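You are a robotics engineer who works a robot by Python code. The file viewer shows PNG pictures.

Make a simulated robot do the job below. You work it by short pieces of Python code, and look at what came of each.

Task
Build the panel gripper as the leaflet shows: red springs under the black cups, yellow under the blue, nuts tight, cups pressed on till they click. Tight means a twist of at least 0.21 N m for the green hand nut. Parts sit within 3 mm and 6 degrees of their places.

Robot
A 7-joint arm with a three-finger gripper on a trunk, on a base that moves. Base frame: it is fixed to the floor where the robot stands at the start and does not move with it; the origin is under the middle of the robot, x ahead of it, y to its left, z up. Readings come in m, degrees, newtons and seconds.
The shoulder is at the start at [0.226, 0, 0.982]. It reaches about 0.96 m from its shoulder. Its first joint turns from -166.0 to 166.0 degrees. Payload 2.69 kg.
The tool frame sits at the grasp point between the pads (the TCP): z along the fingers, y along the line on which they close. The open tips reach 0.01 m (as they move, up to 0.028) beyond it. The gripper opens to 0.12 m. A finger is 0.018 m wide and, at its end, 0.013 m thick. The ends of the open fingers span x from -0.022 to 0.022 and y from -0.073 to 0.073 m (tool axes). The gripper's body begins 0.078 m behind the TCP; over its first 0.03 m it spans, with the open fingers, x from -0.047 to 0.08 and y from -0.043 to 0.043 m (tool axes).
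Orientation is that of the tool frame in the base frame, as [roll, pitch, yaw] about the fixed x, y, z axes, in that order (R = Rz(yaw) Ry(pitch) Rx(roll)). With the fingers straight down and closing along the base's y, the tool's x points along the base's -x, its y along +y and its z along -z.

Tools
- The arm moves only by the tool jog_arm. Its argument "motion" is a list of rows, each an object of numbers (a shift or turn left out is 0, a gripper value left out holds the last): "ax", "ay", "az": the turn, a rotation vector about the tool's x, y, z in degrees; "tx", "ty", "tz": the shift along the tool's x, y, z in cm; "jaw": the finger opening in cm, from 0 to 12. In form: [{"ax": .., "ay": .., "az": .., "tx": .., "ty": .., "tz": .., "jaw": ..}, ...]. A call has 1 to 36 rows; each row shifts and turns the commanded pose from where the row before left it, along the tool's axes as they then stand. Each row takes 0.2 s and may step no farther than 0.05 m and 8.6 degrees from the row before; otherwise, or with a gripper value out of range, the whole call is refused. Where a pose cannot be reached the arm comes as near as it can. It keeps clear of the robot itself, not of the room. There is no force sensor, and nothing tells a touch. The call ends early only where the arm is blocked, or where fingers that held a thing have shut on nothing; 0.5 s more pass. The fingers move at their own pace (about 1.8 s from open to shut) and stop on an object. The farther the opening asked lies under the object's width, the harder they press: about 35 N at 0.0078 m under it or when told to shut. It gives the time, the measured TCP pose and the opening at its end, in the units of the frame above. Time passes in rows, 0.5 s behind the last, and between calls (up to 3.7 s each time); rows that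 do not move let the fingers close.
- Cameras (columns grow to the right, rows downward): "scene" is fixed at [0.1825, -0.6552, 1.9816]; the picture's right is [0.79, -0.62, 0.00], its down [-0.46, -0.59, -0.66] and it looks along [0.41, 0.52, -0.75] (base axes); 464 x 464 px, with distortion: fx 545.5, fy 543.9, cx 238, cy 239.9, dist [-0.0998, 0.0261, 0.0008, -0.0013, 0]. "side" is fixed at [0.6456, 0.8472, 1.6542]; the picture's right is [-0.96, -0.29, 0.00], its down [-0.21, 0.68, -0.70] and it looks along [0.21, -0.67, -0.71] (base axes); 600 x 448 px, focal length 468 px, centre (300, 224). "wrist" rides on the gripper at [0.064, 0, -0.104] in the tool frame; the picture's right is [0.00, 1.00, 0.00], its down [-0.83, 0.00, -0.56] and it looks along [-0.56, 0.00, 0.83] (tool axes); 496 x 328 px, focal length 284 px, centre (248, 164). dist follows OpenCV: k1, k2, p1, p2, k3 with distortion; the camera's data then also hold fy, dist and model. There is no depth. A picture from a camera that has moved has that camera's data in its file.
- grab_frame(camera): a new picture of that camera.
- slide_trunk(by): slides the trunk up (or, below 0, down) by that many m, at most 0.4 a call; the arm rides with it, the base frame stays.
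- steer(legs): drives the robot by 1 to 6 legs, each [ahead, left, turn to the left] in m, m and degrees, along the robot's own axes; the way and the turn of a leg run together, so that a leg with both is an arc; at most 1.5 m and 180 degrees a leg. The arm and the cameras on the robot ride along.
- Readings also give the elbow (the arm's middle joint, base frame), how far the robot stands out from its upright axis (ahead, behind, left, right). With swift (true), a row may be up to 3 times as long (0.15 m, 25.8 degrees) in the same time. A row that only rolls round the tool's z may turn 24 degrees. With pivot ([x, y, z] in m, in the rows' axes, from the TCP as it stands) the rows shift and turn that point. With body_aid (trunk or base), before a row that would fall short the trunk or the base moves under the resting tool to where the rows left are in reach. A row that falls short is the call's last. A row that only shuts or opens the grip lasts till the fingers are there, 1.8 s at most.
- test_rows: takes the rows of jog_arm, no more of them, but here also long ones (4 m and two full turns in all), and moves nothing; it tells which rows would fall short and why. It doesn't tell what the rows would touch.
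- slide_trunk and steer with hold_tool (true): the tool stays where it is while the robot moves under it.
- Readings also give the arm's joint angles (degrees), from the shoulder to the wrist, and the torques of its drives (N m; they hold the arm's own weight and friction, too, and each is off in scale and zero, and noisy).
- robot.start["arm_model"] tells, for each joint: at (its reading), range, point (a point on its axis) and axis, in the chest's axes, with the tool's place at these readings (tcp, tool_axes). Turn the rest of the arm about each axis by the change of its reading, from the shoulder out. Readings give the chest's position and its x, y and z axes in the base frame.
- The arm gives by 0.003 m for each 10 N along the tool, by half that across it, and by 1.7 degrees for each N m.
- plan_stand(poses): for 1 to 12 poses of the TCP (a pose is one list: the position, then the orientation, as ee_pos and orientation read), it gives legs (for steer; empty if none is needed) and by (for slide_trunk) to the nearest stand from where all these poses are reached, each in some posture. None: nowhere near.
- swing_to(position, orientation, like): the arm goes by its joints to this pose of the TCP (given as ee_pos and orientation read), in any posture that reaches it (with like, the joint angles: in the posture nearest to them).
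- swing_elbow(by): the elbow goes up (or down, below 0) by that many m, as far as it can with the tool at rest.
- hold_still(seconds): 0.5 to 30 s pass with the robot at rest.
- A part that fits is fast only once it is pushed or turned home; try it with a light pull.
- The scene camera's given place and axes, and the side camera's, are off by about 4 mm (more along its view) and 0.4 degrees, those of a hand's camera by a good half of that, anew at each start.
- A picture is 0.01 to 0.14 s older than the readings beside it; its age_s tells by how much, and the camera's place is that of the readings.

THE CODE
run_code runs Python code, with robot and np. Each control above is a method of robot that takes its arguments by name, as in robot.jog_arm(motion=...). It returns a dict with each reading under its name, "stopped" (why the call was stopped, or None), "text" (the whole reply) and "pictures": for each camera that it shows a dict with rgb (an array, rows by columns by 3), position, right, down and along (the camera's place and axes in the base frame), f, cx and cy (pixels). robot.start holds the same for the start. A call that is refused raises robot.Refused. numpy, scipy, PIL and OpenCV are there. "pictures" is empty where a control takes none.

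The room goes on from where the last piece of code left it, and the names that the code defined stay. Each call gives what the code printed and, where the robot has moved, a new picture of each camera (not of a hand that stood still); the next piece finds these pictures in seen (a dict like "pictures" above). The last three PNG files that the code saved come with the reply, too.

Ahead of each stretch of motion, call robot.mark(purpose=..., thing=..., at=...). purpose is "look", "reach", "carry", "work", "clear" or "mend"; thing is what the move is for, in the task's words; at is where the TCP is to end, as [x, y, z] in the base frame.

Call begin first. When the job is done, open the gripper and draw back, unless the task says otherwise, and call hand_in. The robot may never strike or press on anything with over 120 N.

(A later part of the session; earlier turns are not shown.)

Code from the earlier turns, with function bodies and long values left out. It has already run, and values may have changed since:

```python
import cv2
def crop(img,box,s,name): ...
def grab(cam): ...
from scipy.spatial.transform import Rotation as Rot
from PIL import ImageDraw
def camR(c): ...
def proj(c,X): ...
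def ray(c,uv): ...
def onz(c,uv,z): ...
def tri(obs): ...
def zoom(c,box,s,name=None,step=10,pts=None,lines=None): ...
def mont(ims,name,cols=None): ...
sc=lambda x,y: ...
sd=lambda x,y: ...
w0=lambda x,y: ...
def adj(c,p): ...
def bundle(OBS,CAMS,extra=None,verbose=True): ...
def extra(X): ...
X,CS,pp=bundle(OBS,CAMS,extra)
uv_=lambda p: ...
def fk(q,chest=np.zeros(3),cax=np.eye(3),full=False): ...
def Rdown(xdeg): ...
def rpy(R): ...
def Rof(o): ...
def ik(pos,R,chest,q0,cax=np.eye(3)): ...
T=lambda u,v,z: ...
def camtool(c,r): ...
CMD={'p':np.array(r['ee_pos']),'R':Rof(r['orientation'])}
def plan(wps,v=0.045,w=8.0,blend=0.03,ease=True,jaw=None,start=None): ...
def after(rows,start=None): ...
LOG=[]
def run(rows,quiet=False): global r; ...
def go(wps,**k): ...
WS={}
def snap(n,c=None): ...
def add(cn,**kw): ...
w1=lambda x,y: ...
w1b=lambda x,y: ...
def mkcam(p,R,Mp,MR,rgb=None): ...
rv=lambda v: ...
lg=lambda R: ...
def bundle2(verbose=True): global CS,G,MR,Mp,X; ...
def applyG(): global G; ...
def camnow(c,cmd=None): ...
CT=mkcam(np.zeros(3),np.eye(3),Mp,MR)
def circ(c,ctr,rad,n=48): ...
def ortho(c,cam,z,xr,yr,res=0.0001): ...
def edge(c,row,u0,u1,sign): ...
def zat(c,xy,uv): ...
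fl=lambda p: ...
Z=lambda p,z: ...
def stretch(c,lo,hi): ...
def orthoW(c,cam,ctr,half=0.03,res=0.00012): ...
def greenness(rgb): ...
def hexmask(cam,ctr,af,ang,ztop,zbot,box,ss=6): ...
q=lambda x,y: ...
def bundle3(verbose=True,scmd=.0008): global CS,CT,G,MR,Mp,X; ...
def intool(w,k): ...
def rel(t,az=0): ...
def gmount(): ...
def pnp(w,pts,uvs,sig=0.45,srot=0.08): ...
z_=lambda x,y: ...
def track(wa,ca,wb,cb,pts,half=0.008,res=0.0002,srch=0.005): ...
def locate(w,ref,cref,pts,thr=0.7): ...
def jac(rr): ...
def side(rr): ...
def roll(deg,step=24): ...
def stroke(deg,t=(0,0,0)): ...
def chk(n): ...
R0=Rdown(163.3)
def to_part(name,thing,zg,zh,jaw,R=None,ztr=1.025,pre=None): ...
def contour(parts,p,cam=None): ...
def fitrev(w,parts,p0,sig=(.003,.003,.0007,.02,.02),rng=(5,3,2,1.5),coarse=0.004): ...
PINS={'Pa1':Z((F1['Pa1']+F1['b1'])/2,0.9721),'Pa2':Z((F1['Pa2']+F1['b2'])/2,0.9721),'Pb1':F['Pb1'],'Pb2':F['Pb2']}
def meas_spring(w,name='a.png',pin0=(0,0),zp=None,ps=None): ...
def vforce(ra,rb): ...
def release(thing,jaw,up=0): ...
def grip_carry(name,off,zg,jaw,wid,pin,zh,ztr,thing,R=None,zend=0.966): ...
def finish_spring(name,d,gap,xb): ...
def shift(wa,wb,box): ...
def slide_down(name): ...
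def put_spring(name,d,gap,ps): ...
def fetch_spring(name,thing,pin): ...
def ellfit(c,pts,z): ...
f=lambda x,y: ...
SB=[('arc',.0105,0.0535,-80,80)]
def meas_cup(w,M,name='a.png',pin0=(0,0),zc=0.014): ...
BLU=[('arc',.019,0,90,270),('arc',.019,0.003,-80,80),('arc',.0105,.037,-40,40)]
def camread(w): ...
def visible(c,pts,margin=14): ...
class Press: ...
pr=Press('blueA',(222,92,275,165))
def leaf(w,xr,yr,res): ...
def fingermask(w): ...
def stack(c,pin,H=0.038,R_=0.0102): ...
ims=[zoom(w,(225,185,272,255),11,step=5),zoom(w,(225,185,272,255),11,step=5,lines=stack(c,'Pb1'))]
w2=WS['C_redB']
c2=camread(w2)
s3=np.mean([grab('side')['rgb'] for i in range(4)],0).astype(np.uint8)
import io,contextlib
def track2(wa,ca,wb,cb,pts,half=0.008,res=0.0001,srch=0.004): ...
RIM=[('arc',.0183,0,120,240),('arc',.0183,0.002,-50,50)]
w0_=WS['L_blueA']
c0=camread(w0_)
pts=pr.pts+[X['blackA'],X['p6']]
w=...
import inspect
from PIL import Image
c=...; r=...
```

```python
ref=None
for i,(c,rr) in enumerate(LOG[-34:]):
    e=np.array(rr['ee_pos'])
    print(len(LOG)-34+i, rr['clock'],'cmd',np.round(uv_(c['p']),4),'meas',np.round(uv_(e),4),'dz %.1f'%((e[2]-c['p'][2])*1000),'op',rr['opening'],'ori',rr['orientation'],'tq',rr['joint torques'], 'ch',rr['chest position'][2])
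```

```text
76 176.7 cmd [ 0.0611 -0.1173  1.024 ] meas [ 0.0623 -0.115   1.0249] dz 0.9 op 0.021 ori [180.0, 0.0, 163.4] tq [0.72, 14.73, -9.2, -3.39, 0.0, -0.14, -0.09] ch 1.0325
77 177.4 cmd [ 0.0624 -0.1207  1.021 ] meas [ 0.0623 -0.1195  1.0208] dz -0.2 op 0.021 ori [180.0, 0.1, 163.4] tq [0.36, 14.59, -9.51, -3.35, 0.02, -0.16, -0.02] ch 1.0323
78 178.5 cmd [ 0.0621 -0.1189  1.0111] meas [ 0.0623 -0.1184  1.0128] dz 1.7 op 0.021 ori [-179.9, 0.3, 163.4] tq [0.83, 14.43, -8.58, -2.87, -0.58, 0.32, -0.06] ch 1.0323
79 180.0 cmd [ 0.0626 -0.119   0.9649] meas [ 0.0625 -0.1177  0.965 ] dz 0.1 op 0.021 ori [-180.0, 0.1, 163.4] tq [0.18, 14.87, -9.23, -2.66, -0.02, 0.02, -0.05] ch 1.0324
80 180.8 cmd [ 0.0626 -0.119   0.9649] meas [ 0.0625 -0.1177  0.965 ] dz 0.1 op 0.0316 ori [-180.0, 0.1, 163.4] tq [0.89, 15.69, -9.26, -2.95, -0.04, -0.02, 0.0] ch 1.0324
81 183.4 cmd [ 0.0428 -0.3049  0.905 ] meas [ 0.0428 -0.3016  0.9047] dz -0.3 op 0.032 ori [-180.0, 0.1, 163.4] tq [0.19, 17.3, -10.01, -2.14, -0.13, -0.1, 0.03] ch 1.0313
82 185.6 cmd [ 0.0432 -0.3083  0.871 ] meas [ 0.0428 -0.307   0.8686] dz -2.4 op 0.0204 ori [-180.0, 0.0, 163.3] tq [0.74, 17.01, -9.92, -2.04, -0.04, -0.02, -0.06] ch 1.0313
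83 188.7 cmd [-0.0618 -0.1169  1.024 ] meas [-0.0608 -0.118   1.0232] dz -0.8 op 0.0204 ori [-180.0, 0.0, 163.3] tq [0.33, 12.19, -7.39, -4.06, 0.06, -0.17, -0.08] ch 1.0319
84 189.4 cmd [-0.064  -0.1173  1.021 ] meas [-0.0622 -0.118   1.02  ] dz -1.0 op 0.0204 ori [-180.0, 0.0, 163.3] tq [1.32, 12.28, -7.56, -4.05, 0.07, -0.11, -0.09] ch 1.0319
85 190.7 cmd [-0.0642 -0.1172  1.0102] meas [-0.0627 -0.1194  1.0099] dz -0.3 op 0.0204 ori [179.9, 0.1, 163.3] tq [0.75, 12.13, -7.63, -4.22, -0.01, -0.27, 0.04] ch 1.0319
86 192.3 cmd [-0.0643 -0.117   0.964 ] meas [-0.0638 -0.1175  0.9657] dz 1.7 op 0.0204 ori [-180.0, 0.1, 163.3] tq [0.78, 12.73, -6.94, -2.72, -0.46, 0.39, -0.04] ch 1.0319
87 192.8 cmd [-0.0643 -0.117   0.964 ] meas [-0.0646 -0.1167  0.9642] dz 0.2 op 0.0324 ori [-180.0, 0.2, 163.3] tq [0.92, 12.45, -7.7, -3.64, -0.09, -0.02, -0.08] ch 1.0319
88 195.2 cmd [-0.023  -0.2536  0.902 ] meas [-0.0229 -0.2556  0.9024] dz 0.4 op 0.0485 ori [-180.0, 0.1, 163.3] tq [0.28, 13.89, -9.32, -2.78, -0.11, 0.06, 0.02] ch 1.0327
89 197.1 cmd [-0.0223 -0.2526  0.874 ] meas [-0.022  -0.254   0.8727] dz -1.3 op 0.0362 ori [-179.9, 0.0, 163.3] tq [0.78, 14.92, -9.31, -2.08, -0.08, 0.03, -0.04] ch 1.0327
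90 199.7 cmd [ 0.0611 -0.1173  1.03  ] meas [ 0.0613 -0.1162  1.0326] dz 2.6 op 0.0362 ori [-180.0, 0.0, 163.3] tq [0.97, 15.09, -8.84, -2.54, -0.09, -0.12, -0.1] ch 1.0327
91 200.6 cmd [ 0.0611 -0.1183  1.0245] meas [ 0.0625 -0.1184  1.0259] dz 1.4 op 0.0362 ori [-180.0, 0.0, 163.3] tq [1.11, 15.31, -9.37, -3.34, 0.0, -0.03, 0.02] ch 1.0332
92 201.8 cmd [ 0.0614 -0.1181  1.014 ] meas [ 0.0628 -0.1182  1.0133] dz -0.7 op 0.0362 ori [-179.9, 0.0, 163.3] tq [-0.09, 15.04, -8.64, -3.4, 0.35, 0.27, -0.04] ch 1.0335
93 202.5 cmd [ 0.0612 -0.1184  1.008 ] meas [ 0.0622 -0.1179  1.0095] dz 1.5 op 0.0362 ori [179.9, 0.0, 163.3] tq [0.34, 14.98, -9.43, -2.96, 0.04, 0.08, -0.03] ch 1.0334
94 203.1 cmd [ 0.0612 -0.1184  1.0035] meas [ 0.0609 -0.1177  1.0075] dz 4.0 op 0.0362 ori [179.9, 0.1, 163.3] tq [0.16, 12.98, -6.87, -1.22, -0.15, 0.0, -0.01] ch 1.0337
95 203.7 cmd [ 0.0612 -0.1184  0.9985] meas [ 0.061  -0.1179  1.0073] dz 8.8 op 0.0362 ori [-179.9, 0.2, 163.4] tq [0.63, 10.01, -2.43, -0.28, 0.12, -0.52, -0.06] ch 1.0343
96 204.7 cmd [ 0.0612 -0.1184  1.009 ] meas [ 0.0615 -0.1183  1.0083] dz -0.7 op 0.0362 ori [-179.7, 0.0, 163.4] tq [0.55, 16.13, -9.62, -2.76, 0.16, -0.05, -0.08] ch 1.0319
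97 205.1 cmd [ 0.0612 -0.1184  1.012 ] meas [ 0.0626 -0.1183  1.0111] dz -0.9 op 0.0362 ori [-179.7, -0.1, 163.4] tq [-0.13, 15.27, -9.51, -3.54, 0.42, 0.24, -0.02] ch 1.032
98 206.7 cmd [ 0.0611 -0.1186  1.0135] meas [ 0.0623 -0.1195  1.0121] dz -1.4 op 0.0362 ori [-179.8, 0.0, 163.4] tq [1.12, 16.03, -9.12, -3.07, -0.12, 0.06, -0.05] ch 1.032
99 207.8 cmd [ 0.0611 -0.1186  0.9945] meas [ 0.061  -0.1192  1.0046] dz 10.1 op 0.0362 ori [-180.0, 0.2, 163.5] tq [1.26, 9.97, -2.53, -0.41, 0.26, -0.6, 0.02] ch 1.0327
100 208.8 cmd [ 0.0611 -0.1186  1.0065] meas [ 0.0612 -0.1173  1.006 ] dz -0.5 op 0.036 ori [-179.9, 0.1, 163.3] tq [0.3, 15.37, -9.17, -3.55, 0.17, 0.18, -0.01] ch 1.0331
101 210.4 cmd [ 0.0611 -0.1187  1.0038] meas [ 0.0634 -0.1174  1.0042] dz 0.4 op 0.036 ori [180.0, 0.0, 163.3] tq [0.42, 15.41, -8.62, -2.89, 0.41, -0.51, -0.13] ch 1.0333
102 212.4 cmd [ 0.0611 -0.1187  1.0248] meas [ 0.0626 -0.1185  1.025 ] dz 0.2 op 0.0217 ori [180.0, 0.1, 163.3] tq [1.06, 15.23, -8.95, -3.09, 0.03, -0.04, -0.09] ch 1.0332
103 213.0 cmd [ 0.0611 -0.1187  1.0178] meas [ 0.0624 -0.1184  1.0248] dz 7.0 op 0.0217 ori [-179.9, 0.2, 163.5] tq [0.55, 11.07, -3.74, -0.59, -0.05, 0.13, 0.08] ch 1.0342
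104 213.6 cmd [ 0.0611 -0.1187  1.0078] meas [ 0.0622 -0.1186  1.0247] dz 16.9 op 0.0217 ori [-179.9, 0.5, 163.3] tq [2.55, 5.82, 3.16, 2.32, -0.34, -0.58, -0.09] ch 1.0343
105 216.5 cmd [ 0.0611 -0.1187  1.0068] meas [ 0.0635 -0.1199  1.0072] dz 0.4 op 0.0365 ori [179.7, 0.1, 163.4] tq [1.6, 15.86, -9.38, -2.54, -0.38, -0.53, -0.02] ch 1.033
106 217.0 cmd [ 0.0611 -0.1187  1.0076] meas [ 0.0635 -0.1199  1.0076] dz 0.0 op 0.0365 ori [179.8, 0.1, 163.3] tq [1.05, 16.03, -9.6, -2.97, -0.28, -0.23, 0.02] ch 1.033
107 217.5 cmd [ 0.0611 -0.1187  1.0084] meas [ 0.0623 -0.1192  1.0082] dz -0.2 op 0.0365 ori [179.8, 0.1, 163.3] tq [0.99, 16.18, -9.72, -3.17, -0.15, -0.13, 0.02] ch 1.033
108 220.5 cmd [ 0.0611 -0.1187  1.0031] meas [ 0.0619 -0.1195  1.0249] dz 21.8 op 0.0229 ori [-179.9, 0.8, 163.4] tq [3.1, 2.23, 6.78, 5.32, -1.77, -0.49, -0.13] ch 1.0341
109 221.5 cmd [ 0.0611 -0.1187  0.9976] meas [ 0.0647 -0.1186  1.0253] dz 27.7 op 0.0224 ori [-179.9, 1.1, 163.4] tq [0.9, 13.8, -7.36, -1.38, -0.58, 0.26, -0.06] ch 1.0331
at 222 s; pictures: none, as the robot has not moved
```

```python
nm=['C_blueA','L_blueA']+['P_blueA%d'%i for i in range(1,11)]+['T_blueA']+['P_blueA%d'%i for i in range(11,18)]
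for n in nm:
    w=WS[n]; print(n,[k for k in w.keys() if k!='rgb'] if n==nm[0] else '', np.round(w['position'],4))
def im_(n,box,s): 
    return Image.fromarray(WS[n]['rgb']).crop(box).resize(((box[2]-box[0])*s,(box[3]-box[1])*s),Image.BICUBIC)
def grid(names,box,s,cols,fn):
    ims=[im_(n,box,s) for n in names]
    W_,H_=ims[0].size
    o=Image.new('RGB',(W_*cols,H_*((len(ims)+cols-1)//cols)))
    for i,(n,im) in enumerate(zip(names,ims)):
        ImageDraw.Draw(im).text((4,4),n,fill=(255,0,0)); o.paste(im,((i%cols)*W_,(i//cols)*H_))
    o.save(fn)
grid(['P_blueA1','P_blueA4','P_blueA5','P_blueA6'],(120,0,460,170),2,2,'g1.png')
grid(['C_yelB','D_yelB'],(130,0,370,260),3,2,'g2.png')
```

```text
C_blueA ['position', 'right', 'down', 'along', 'f', 'cx', 'cy', 'age_s', 'r', 'cmd'] [ 0.8029 -0.0299  1.1355]
L_blueA  [ 0.8026 -0.0331  1.1291]
P_blueA1  [ 0.8043 -0.0324  1.1173]
P_blueA2  [ 0.8015 -0.0323  1.1125]
P_blueA3  [ 0.8016 -0.0319  1.1095]
P_blueA4  [ 0.8015 -0.032   1.1093]
P_blueA5  [ 0.8025 -0.0323  1.1126]
P_blueA6  [ 0.8039 -0.0332  1.116 ]
P_blueA7  [ 0.8018 -0.0331  1.116 ]
P_blueA8  [ 0.8001 -0.0326  1.1072]
P_blueA9  [ 0.8017 -0.0316  1.1097]
P_blueA10  [ 0.8029 -0.0334  1.1075]
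T_blueA  [ 0.8026 -0.0333  1.1282]
P_blueA11  [ 0.8021 -0.0311  1.1269]
P_blueA12  [ 0.8022 -0.0319  1.127 ]
P_blueA13  [ 0.8025 -0.0348  1.1112]
P_blueA14  [ 0.803  -0.0339  1.1108]
P_blueA15  [ 0.8037 -0.0348  1.1119]
P_blueA16  [ 0.8    -0.0319  1.1271]
P_blueA17  [ 0.8038 -0.032   1.127 ]
at 222 s; pictures: g1.png, g2.png
```

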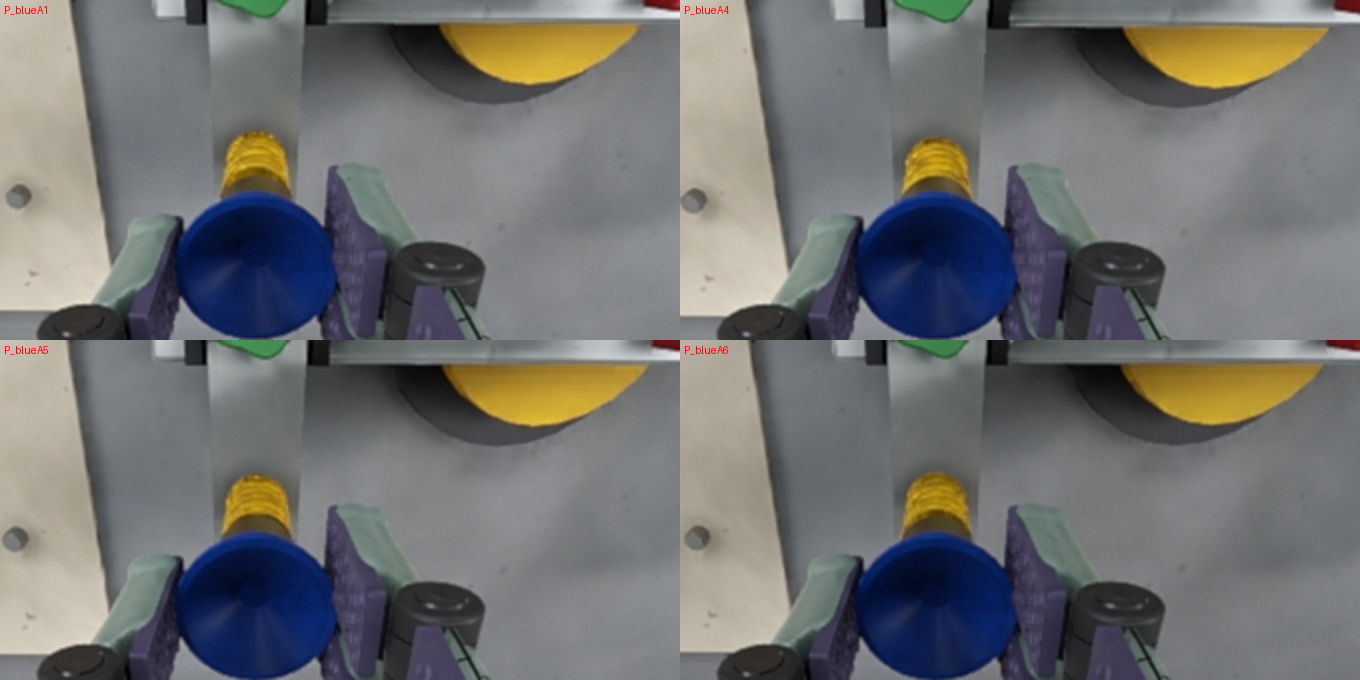

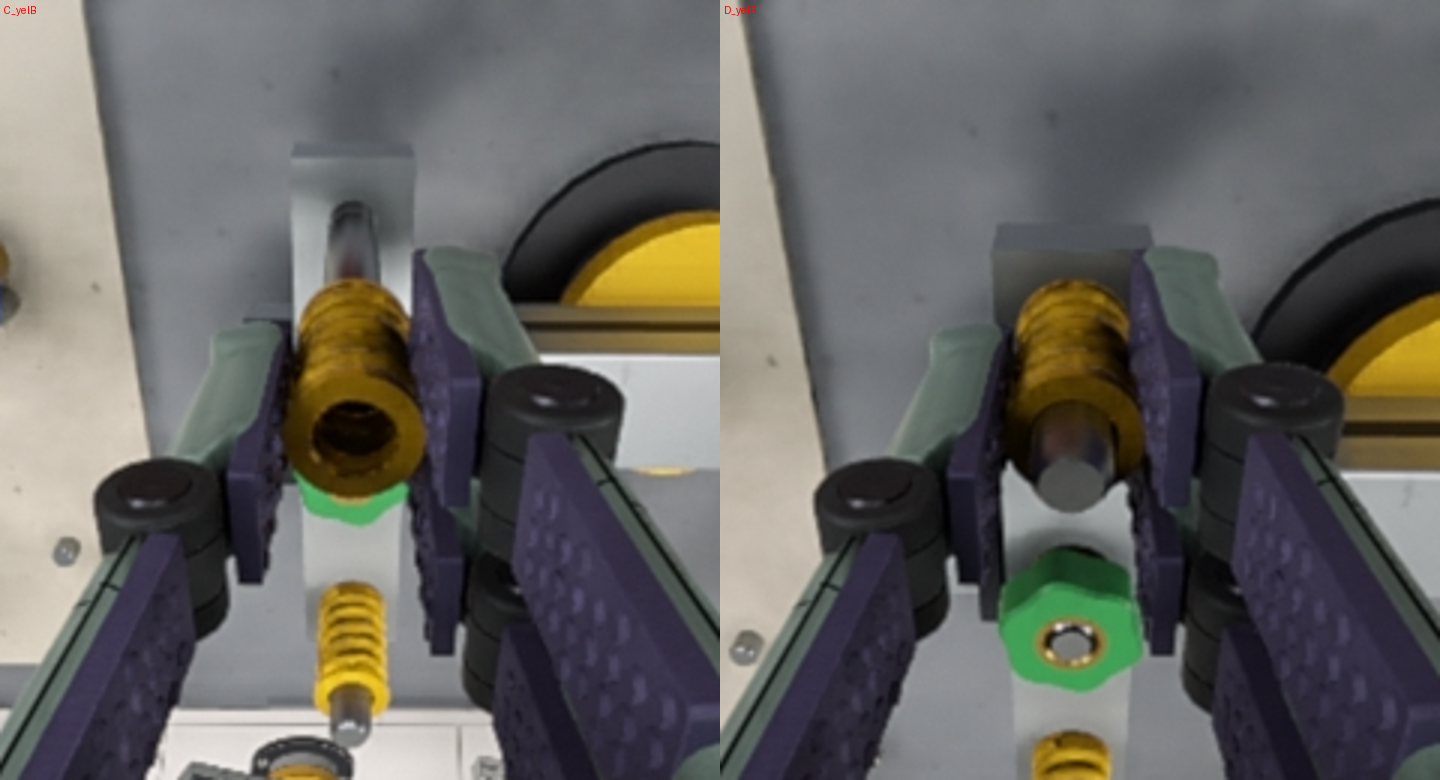

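```python
print(RIM,BLU,SB)
tgt=T(0.0615,-0.1185,1.007)
robot.mark(purpose='reach',thing='blue cup',at=fl(tgt))
rows=plan([(Z(CMD['p'],1.0295),CMD['R']),(Z(tgt,1.031),R0)],v=0.006,blend=0.001)
print(rows)
```

```text
[('arc', 0.0183, 0, 120, 240), ('arc', 0.0183, 0.002, -50, 50)] [('arc', 0.019, 0, 90, 270), ('arc', 0.019, 0.003, -80, 80), ('arc', 0.0105, 0.037, -40, 40)] [('arc', 0.0105, 0.0535, -80, 80)]
[{'tx': -0.003627443568909492, 'ty': -0.00032972691275197, 'tz': -0.1889194130982795, 'ax': 8.075396268933897e-17, 'ay': 0.0, 'az': 3.113925198673019e-15}, {'tx': 0.14603143013664382, 'ty': 0.0034696692705020425, 'tz': -0.30438691715529576, 'ax': -0.04653113284995069, 'ay': 0.5168603148700578, 'az': 0.04653113284994628}, {'tx': 0.17053079714578515, 'ty': 0.004298561969267512, 'tz': -0.08126857509677586, 'ax': -0.052505839101319694, 'ay': 0.5832263877592985, 'az': 0.052505839101315226}]
at 222 s; pictures: none, as the robot has not moved
```

```python
w=snap('N0')
for n in ['N0','P_blueA17','T_blueA','P_blueA12']:
    w=WS[n]
    a=fitrev(w,RIM,[0.003,0,0.028,0,0],sig=(0.01,0.01,0.005,0.01,0.01),coarse=0.004)
    b=fitrev(w,[('arc',0.0105,0.0,-80,80)],[0.003,0,0.107,0,0],sig=(0.01,0.01,0.0005,0.01,0.01),coarse=0.005)
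    print(n,a,b, uv_(np.array(w['r']['ee_pos'])), w['r']['orientation'], w['r']['robot x, y, heading'])
    print(camread(w))
```

```text
Traceback (most recent call last):
  File "code92", line 1, in <module>
    w=snap('N0')
  File "code10", line 7, in snap
    a,b=camtool(c,r); print(n,'cam in tool(read)',a,'(cmd)',CMD['R'].T@(c['position']-CMD['p']),'regrab diff',c2['position']-c['position'])
        ~~~~~~~^^^^^
  File "code9", line 4, in camtool
    R=Rof(r['orientation']); return R.T@(c['position']-np.array(r['ee_pos'])),camR(c)@R
          ~^^^^^^^^^^^^^^^
KeyError: 'orientation'
at 222 s; pictures: none, as the robot has not moved
```

```python
r=LOG[-1][1]
w=snap('N0')
for n in ['N0','P_blueA17','T_blueA','P_blueA12']:
    w=WS[n]
    a=fitrev(w,RIM,[0.003,0,0.028,0,0],sig=(0.01,0.01,0.005,0.01,0.01),coarse=0.004)
    b=fitrev(w,[('arc',0.0105,0.0,-80,80)],[0.003,0,0.107,0,0],sig=(0.01,0.01,0.0005,0.01,0.01),coarse=0.005)
    print(n,a[0] if isinstance(a,tuple) else a,b[0] if isinstance(b,tuple) else b, uv_(np.array(w['r']['ee_pos'])), w['r']['orientation'], w['r']['robot x, y, heading'])
print(len(a))
f=Press.step; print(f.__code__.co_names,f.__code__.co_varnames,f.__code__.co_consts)
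f=Press.__init__; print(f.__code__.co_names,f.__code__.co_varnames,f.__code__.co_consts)
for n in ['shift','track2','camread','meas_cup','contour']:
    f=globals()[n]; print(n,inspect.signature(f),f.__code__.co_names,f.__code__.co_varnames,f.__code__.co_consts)
print(pr.__dict__.keys(), pr.box)
print({k:v for k,v in CT.items() if k!='rgb'})
```

```text
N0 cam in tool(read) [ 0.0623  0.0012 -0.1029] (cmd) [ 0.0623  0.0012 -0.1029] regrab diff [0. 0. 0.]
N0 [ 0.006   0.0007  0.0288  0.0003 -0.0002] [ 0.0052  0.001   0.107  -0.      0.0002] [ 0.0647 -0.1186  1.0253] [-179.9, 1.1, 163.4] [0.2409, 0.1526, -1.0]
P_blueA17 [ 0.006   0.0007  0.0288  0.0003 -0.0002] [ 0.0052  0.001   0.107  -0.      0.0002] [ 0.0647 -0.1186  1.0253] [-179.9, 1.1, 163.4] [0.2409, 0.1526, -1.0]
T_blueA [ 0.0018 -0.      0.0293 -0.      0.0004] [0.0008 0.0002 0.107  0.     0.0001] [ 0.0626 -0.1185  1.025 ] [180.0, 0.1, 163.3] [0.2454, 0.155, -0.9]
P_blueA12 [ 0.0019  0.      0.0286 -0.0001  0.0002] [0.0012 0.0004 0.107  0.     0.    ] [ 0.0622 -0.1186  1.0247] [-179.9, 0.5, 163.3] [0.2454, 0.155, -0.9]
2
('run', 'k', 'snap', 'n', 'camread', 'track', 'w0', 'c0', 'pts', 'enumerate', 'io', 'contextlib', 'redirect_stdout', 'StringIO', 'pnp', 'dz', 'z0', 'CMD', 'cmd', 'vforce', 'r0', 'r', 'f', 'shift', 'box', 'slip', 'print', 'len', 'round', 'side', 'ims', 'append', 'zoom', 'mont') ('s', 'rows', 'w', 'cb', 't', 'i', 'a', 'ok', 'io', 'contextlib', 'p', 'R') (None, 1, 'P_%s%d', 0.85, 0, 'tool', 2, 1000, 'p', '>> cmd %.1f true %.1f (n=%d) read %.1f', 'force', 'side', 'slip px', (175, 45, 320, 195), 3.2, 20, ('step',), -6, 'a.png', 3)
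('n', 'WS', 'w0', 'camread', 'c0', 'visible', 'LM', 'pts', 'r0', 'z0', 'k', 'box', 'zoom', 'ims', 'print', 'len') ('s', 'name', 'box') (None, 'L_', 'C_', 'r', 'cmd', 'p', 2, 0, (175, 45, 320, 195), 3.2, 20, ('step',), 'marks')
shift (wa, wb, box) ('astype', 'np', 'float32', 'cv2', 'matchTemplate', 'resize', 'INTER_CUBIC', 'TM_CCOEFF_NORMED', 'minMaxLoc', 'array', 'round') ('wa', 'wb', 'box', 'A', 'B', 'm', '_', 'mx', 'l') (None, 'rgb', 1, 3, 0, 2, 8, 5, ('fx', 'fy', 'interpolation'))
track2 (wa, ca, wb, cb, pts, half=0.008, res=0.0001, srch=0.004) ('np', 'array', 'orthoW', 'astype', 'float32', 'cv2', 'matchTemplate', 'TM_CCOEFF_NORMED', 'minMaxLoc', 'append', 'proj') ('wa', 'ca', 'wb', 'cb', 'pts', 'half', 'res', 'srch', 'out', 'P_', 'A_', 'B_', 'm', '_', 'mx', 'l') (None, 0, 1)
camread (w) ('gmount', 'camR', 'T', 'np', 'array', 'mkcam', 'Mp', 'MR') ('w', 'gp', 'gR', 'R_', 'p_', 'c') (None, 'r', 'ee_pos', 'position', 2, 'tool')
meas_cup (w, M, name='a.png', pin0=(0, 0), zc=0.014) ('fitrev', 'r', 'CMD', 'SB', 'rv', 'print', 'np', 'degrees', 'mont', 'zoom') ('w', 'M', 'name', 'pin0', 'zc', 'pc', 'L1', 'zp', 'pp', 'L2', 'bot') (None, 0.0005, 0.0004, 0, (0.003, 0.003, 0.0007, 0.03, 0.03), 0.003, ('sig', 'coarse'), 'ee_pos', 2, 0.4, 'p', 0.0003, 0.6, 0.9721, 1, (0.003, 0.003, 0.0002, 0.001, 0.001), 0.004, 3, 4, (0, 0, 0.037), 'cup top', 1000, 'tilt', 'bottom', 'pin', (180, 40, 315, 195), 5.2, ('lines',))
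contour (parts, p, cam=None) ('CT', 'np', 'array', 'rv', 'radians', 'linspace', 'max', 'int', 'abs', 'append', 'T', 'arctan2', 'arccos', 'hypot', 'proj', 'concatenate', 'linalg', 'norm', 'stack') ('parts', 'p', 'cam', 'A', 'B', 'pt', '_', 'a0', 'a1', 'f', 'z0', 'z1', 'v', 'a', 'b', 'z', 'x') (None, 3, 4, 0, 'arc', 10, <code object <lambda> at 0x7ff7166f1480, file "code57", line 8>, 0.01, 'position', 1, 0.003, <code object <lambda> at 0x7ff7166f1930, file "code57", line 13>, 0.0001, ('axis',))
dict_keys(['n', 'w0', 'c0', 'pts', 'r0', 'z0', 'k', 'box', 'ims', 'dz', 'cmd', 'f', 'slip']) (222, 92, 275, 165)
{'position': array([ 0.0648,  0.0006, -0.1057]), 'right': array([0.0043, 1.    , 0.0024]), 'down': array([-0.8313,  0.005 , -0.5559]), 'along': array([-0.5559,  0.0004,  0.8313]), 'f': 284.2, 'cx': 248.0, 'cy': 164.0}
at 222 s; pictures: none, as the robot has not moved
```

```python
tgt=T(0.0622,-0.1185,1.007)
robot.mark(purpose='reach',thing='blue cup',at=fl(tgt))
rows=plan([(Z(CMD['p'],1.0305),CMD['R']),(Z(tgt,1.031),R0)],v=0.006,blend=0.001)
rows[1]['jaw']=4.6
rows+= [dict(tz=0,jaw=4.6)]
run(rows)
w=snap('N1')
def cupbase(w,zr=None,M=RIM):
    e=np.array(w['r']['ee_pos'])
    a=fitrev(w,M,[0.002,0,e[2]-0.9962 if zr is None else zr,0,0],sig=(0.01,0.01,0.005,0.01,0.01),coarse=0.004)
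    b=fitrev(w,[('arc',0.0105,0.0,-80,80)],[0.002,0,e[2]-0.918,0,0],sig=(0.01,0.01,0.0005,0.01,0.01),coarse=0.005)
    print('rim',np.round(a[0][:3]*1000,1),'spring base',np.round(b[0][:3]*1000,1),'rim z',round(e[2]-a[0][2],4))
    return a,b
a,b=cupbase(w)
mont([zoom(w,(180,40,315,195),5.2,lines=list(a[1])+list(b[1]))],'a.png')
```

```text
t 222.6 stop None uvz [ 0.0623 -0.1188  1.0286] err mm [ 0.  -0.3 -2.4] deg [-0.23  0.28  0.2 ] open 0.0466 
   q [-29.3, 107.2, 68.3, 104.0, 66.9, 105.6, 114.2] tq [0.66, 15.31, -9.38, -3.06, -0.1, -0.05, 0.01] chest [0.3709, 0.1541, 1.0347]
N1 cam in tool(read) [ 0.0622  0.0005 -0.1024] (cmd) [ 0.0618  0.0006 -0.1002] regrab diff [0. 0. 0.]
rim [ 2.   0.8 30.5] spring base [ -0.1   1.2 110.6] rim z 0.9981
at 223 s; pictures: scene, wrist, side, a.png
```

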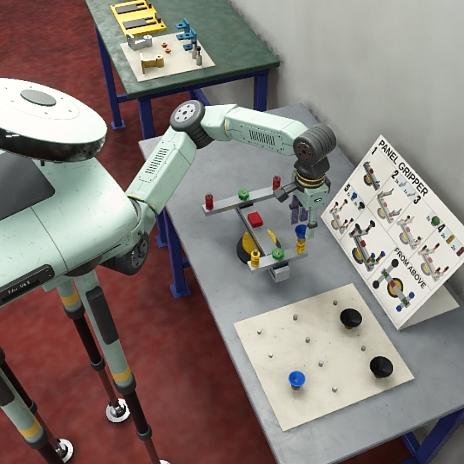

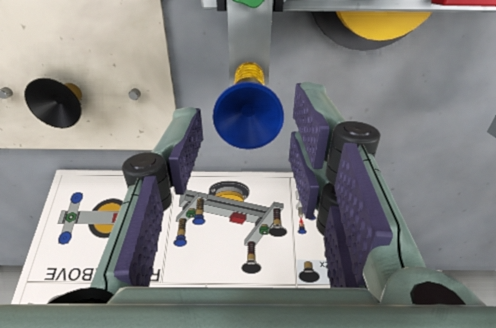

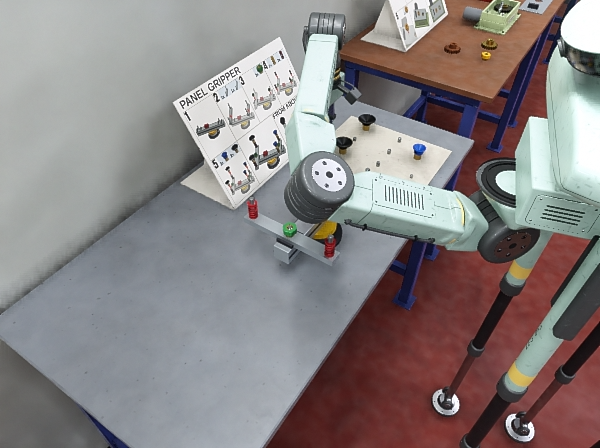

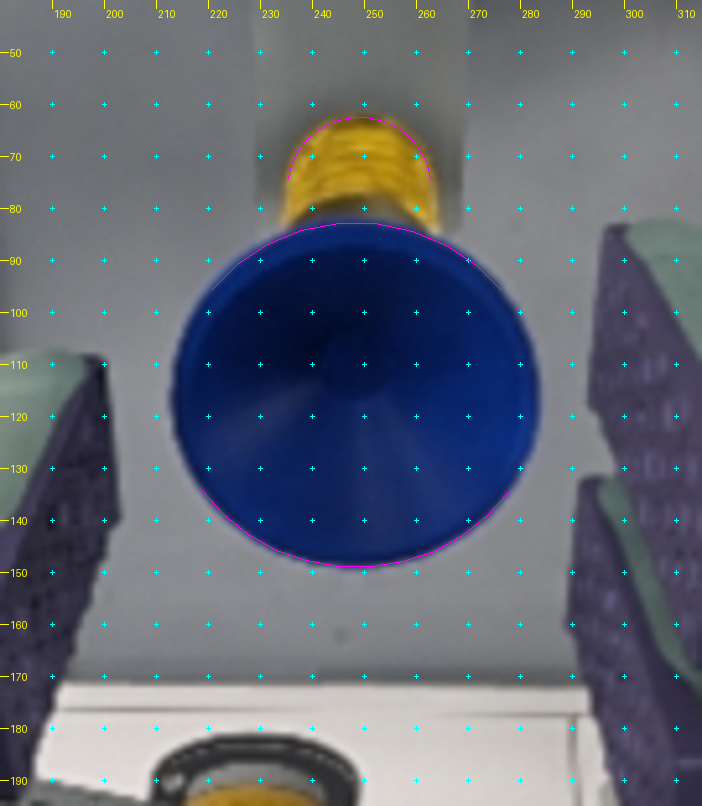

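```python
tgt=T(0.0618,-0.1183,1.007)
rows=plan([(tgt,R0)],v=0.012)
rows+=[dict(jaw=2.6)]
run(rows)
w=snap('N2')
a,b=cupbase(w)
mont([zoom(w,(180,40,315,195),5.2,lines=list(a[1])+list(b[1]))],'a.png')
print(side(r))
```

```text
t 224.6 stop None uvz [ 0.0632 -0.1189  1.0043] err mm [ 1.1 -1.  -2.7] deg [-0.23  0.28  0.2 ] open 0.0363 
   q [-29.9, 105.3, 70.1, 106.3, 68.8, 103.9, 113.8] tq [0.5, 15.75, -8.99, -2.61, -0.01, 0.02, -0.06] chest [0.3708, 0.1541, 1.0347]
N2 cam in tool(read) [ 0.0629  0.0013 -0.1033] (cmd) [ 0.0611  0.001  -0.1008] regrab diff [0. 0. 0.]
rim [3.  0.5 6.4] spring base [ 0.4  0.2 86.3] rim z 0.9979
[ 0.0052 -0.3729]
at 225 s; pictures: scene, wrist, side, a.png
```

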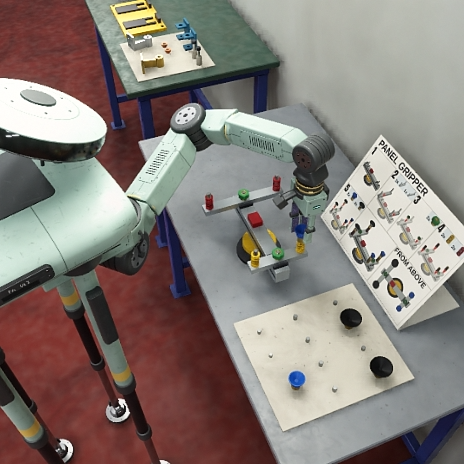

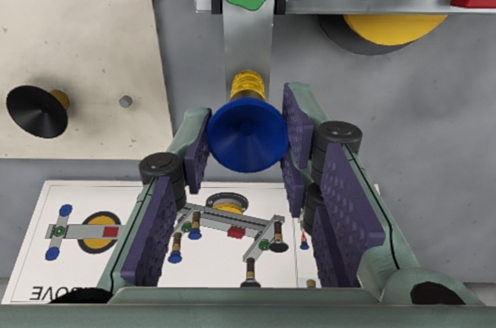

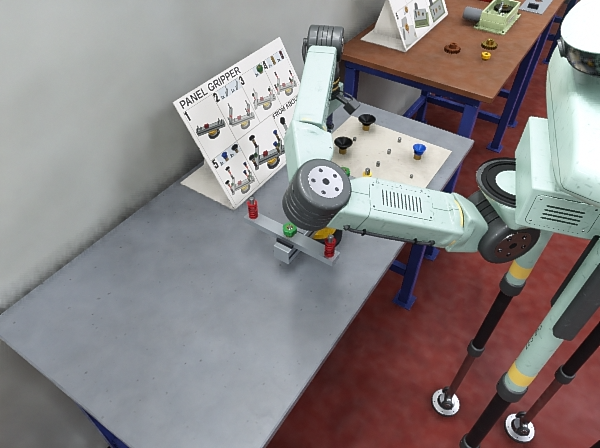

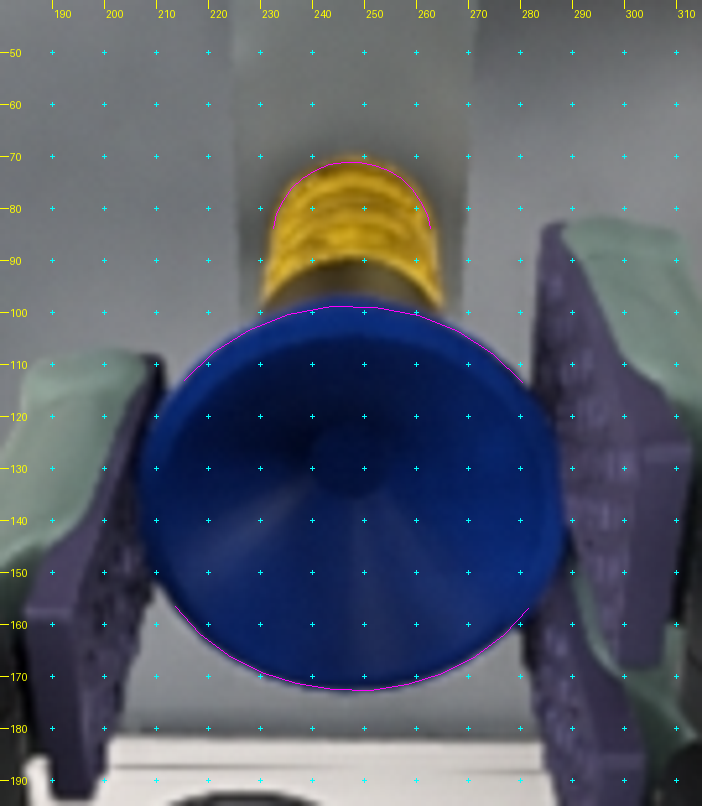

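```python
CMD['p']=CMD['p']-[0,0,0.0025]
CMD['R']=CMD['R']@Rot.from_rotvec(np.radians([-0.23,0.28,0.2])).as_matrix()
print(r['orientation'], rpy(CMD['R']))
WS['L_bA2']=snap('N2')
pr=Press('bA2',(222,100,275,170))
robot.mark(purpose='work',thing='blue cup',at=fl(CMD['p']+[0,0,0.002]))
pr.step([dict(tz=-0.2)])
a,b=cupbase(WS['P_bA21'],zr=0.007)
```

```text
[-179.7, -0.2, 163.5] [179.7705  -0.2804 163.1006]
N2 cam in tool(read) [ 0.0629  0.0013 -0.1033] (cmd) [ 0.0616  0.0012 -0.103 ] regrab diff [0. 0. 0.]
7 marks
t 225.1 stop None uvz [ 0.0618 -0.1177  1.0046] err mm [ 0.1  0.6 -1.9] deg [-0.65  0.01  0.4 ] open 0.0363 
   q [-30.0, 105.4, 69.9, 106.3, 68.7, 103.9, 113.7] tq [0.49, 16.43, -9.68, -2.71, -0.43, 0.48, -0.01] chest [0.3711, 0.1539, 1.0346]
P_bA21 cam in tool(read) [ 0.0615  0.0008 -0.1035] (cmd) [ 0.0619  0.0021 -0.1014] regrab diff [0. 0. 0.]
>> cmd -2.0 true -0.8 (n=7) read -0.4 force [ 1.8 -1.5 -2.9] side [-2.2 -1.3] slip px (array([0., 0.]), 1.0)
rim [3.  0.5 6.4] spring base [ 0.5  0.2 86.6] rim z 0.9982
at 225 s; pictures: scene, wrist, side, a.png
```

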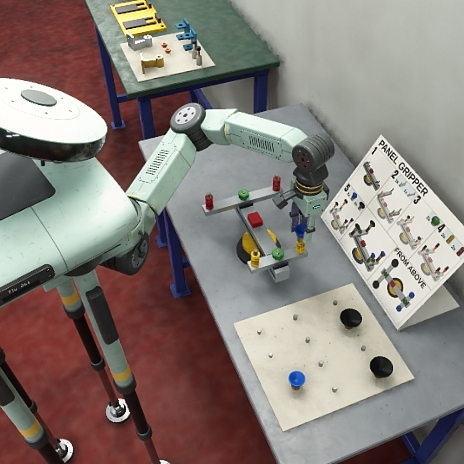

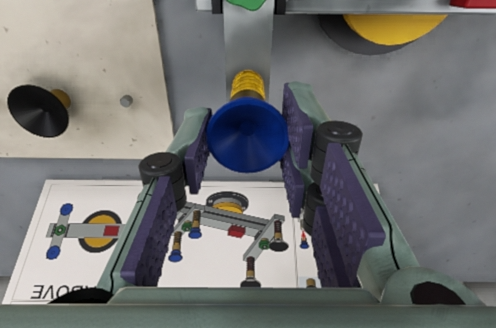

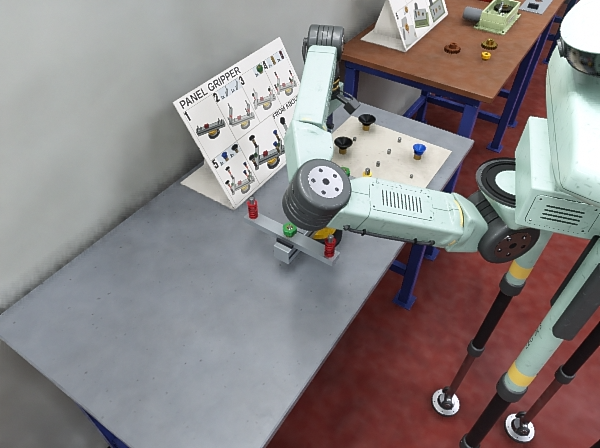

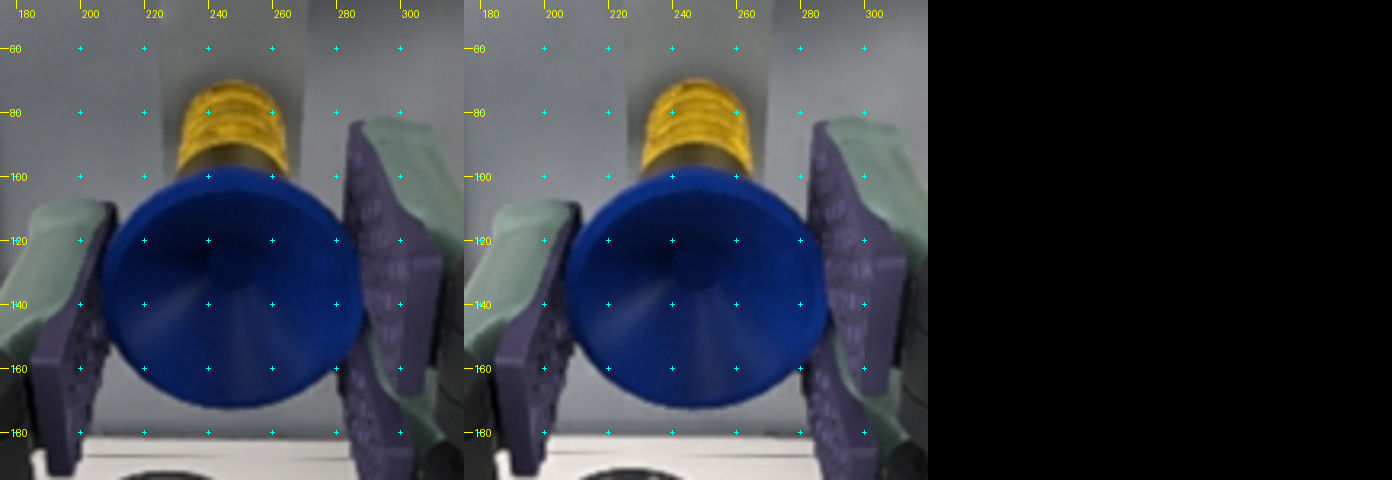

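```python
CMD['R']=Rot.from_rotvec(np.radians([-0.23,0.28,0.2])).as_matrix()@R0
print(rpy(CMD['R']))
pr.step([dict(tz=-0.15)])
a,b=cupbase(WS['P_bA22'],zr=0.007)
for k in (1,2): print(shift(WS['L_bA2'],WS['P_bA2%d'%k],(226,64,270,84)), shift(WS['L_bA2'],WS['P_bA2%d'%k],(200,9,300,24)))
```

```text
[-179.6996   -0.2026  163.4995]
t 225.6 stop None uvz [ 0.0619 -0.1188  1.0063] err mm [-0.1 -0.5 -1.7] deg [-0.12 -0.07  0.  ] open 0.0363 
   q [-30.0, 105.5, 69.7, 106.3, 68.6, 104.0, 113.7] tq [0.34, 16.67, -9.98, -2.67, -0.6, 0.58, -0.08] chest [0.371, 0.154, 1.0347]
P_bA22 cam in tool(read) [ 0.0625  0.0006 -0.1034] (cmd) [ 0.0626  0.0003 -0.1016] regrab diff [0. 0. 0.]
>> cmd -3.5 true -2.9 (n=7) read -2.0 force [ 2.4 -1.8 -3.9] side [-2.9 -1.4] slip px (array([0. , 0.2]), 0.99)
rim [3.2 0.5 5.9] spring base [ 0.1  0.3 88.3] rim z 1.0004
(array([ 0.2, -0.4]), 0.97) (array([0.2, 0. ]), 0.99)
(array([ 0. , -0.4]), 0.97) (array([0.4, 0.4]), 0.99)
at 226 s; pictures: scene, wrist, side, a.png
```

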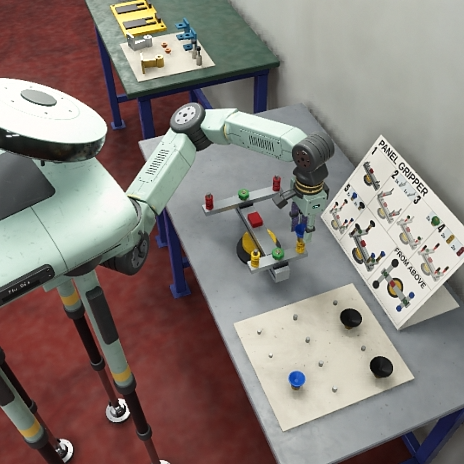

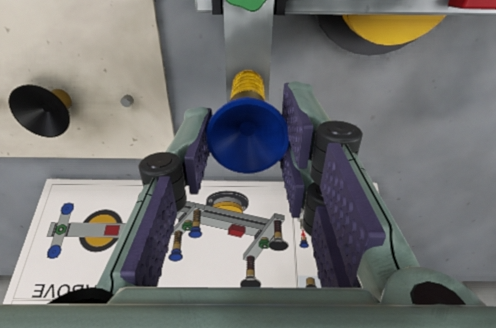

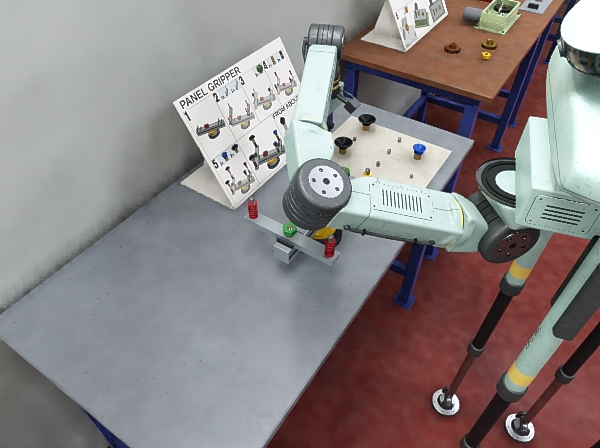

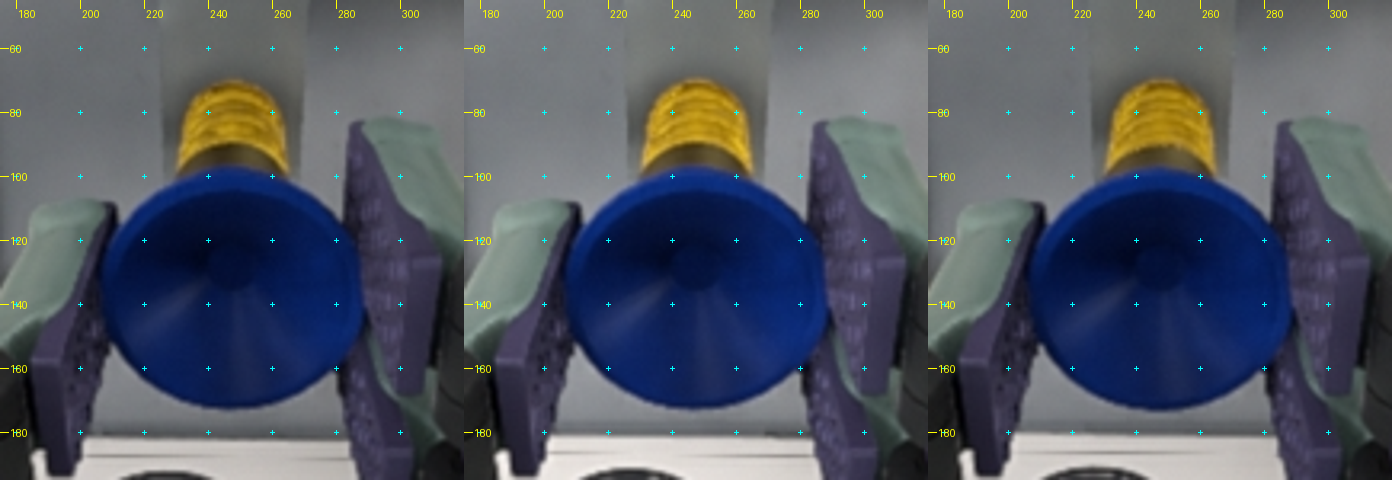

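```python
robot.mark(purpose='mend',thing='blue cup',at=fl(Z(CMD['p'],1.03)))
pr.step([dict(tz=-0.3,tx=-0.06,ty=-0.025)])
for i in range(4):
    if pr.f[2]<-5.5: break
    pr.step([dict(tz=-0.3)])
```

```text
t 226.1 stop None uvz [ 0.0611 -0.1183  1.0106] err mm [-1.2  0.6 -0.4] deg [-0. -0.  0.] open 0.0363 
   q [-29.8, 105.8, 69.4, 105.8, 68.3, 104.4, 113.9] tq [0.84, 16.02, -9.06, -3.18, -0.22, 0.19, -0.09] chest [0.3708, 0.1541, 1.0348]
P_bA23 cam in tool(read) [ 0.0624  0.0007 -0.104 ] (cmd) [ 0.0637  0.0009 -0.1036] regrab diff [0. 0. 0.]
>> cmd -6.5 true -7.2 (n=7) read -6.7 force [ 0.7 -0.5 -1.2] side [-1.  -0.6] slip px (array([0. , 0.2]), 0.99)
t 226.6 stop None uvz [ 0.0623 -0.1172  1.0133] err mm [ 0.3  1.3 -0.7] deg [-0. -0.  0.] open 0.0363 
   q [-29.7, 106.0, 69.2, 105.5, 68.0, 104.7, 113.9] tq [1.56, 16.21, -8.98, -3.48, -0.1, 0.07, 0.0] chest [0.3708, 0.1541, 1.0347]
P_bA24 cam in tool(read) [ 0.0622 -0.0014 -0.1037] (cmd) [ 0.0623 -0.0001 -0.103 ] regrab diff [0. 0. 0.]
>> cmd -9.5 true -10.0 (n=7) read -9.2 force [ 0.2  0.1 -1.3] side [-0.4 -0.4] slip px (array([0. , 0.2]), 0.99)
t 227.2 stop None uvz [ 0.0625 -0.1183  1.0183] err mm [0.1 0.2 1.3] deg [-0. -0.  0.] open 0.0363 
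   q [-29.6, 106.3, 68.9, 105.1, 67.7, 105.0, 114.0] tq [1.16, 16.07, -9.14, -2.84, -0.08, -0.01, 0.03] chest [0.3709, 0.1541, 1.0347]
P_bA25 cam in tool(read) [ 0.0639  0.0001 -0.1033] (cmd) [ 0.0639  0.0003 -0.1046] regrab diff [0. 0. 0.]
>> cmd -12.5 true -13.7 (n=7) read -14.0 force [ 0.3  0.3 -0.8] side [-0.2 -0.2] slip px (array([0. , 0.2]), 0.99)
t 227.7 stop None uvz [ 0.0614 -0.1195  1.0218] err mm [-1.2 -0.6  1.8] deg [-0. -0.  0.] open 0.0363 
   q [-29.5, 106.6, 68.7, 104.8, 67.5, 105.2, 114.0] tq [1.22, 15.55, -9.25, -3.18, -0.13, 0.03, 0.03] chest [0.3708, 0.154, 1.0347]
P_bA26 cam in tool(read) [ 0.0623  0.0013 -0.1019] (cmd) [ 0.0634  0.0004 -0.1037] regrab diff [0. 0. 0.]
>> cmd -15.5 true -17.0 (n=7) read -16.8 force [ 0.4  0.2 -0.9] side [-0.4 -0.2] slip px (array([0. , 0.2]), 0.99)
t 228.2 stop None uvz [ 0.0611 -0.1176  1.0231] err mm [-1.1  1.2  0.1] deg [-0.1   0.03  0.  ] open 0.0363 
   q [-29.4, 106.8, 68.5, 104.5, 67.2, 105.4, 114.0] tq [1.27, 15.9, -9.2, -3.39, -0.11, 0.05, -0.02] chest [0.3708, 0.1541, 1.0347]
P_bA27 cam in tool(read) [ 0.0627 -0.0015 -0.1036] (cmd) [ 0.0641 -0.0004 -0.1037] regrab diff [0. 0. 0.]
>> cmd -18.5 true -19.5 (n=7) read -18.9 force [ 0.3  0.1 -1.4] side [-0.4 -0.3] slip px (array([0. , 0.2]), 0.98)
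at 228 s; pictures: scene, wrist, side, a.png
```

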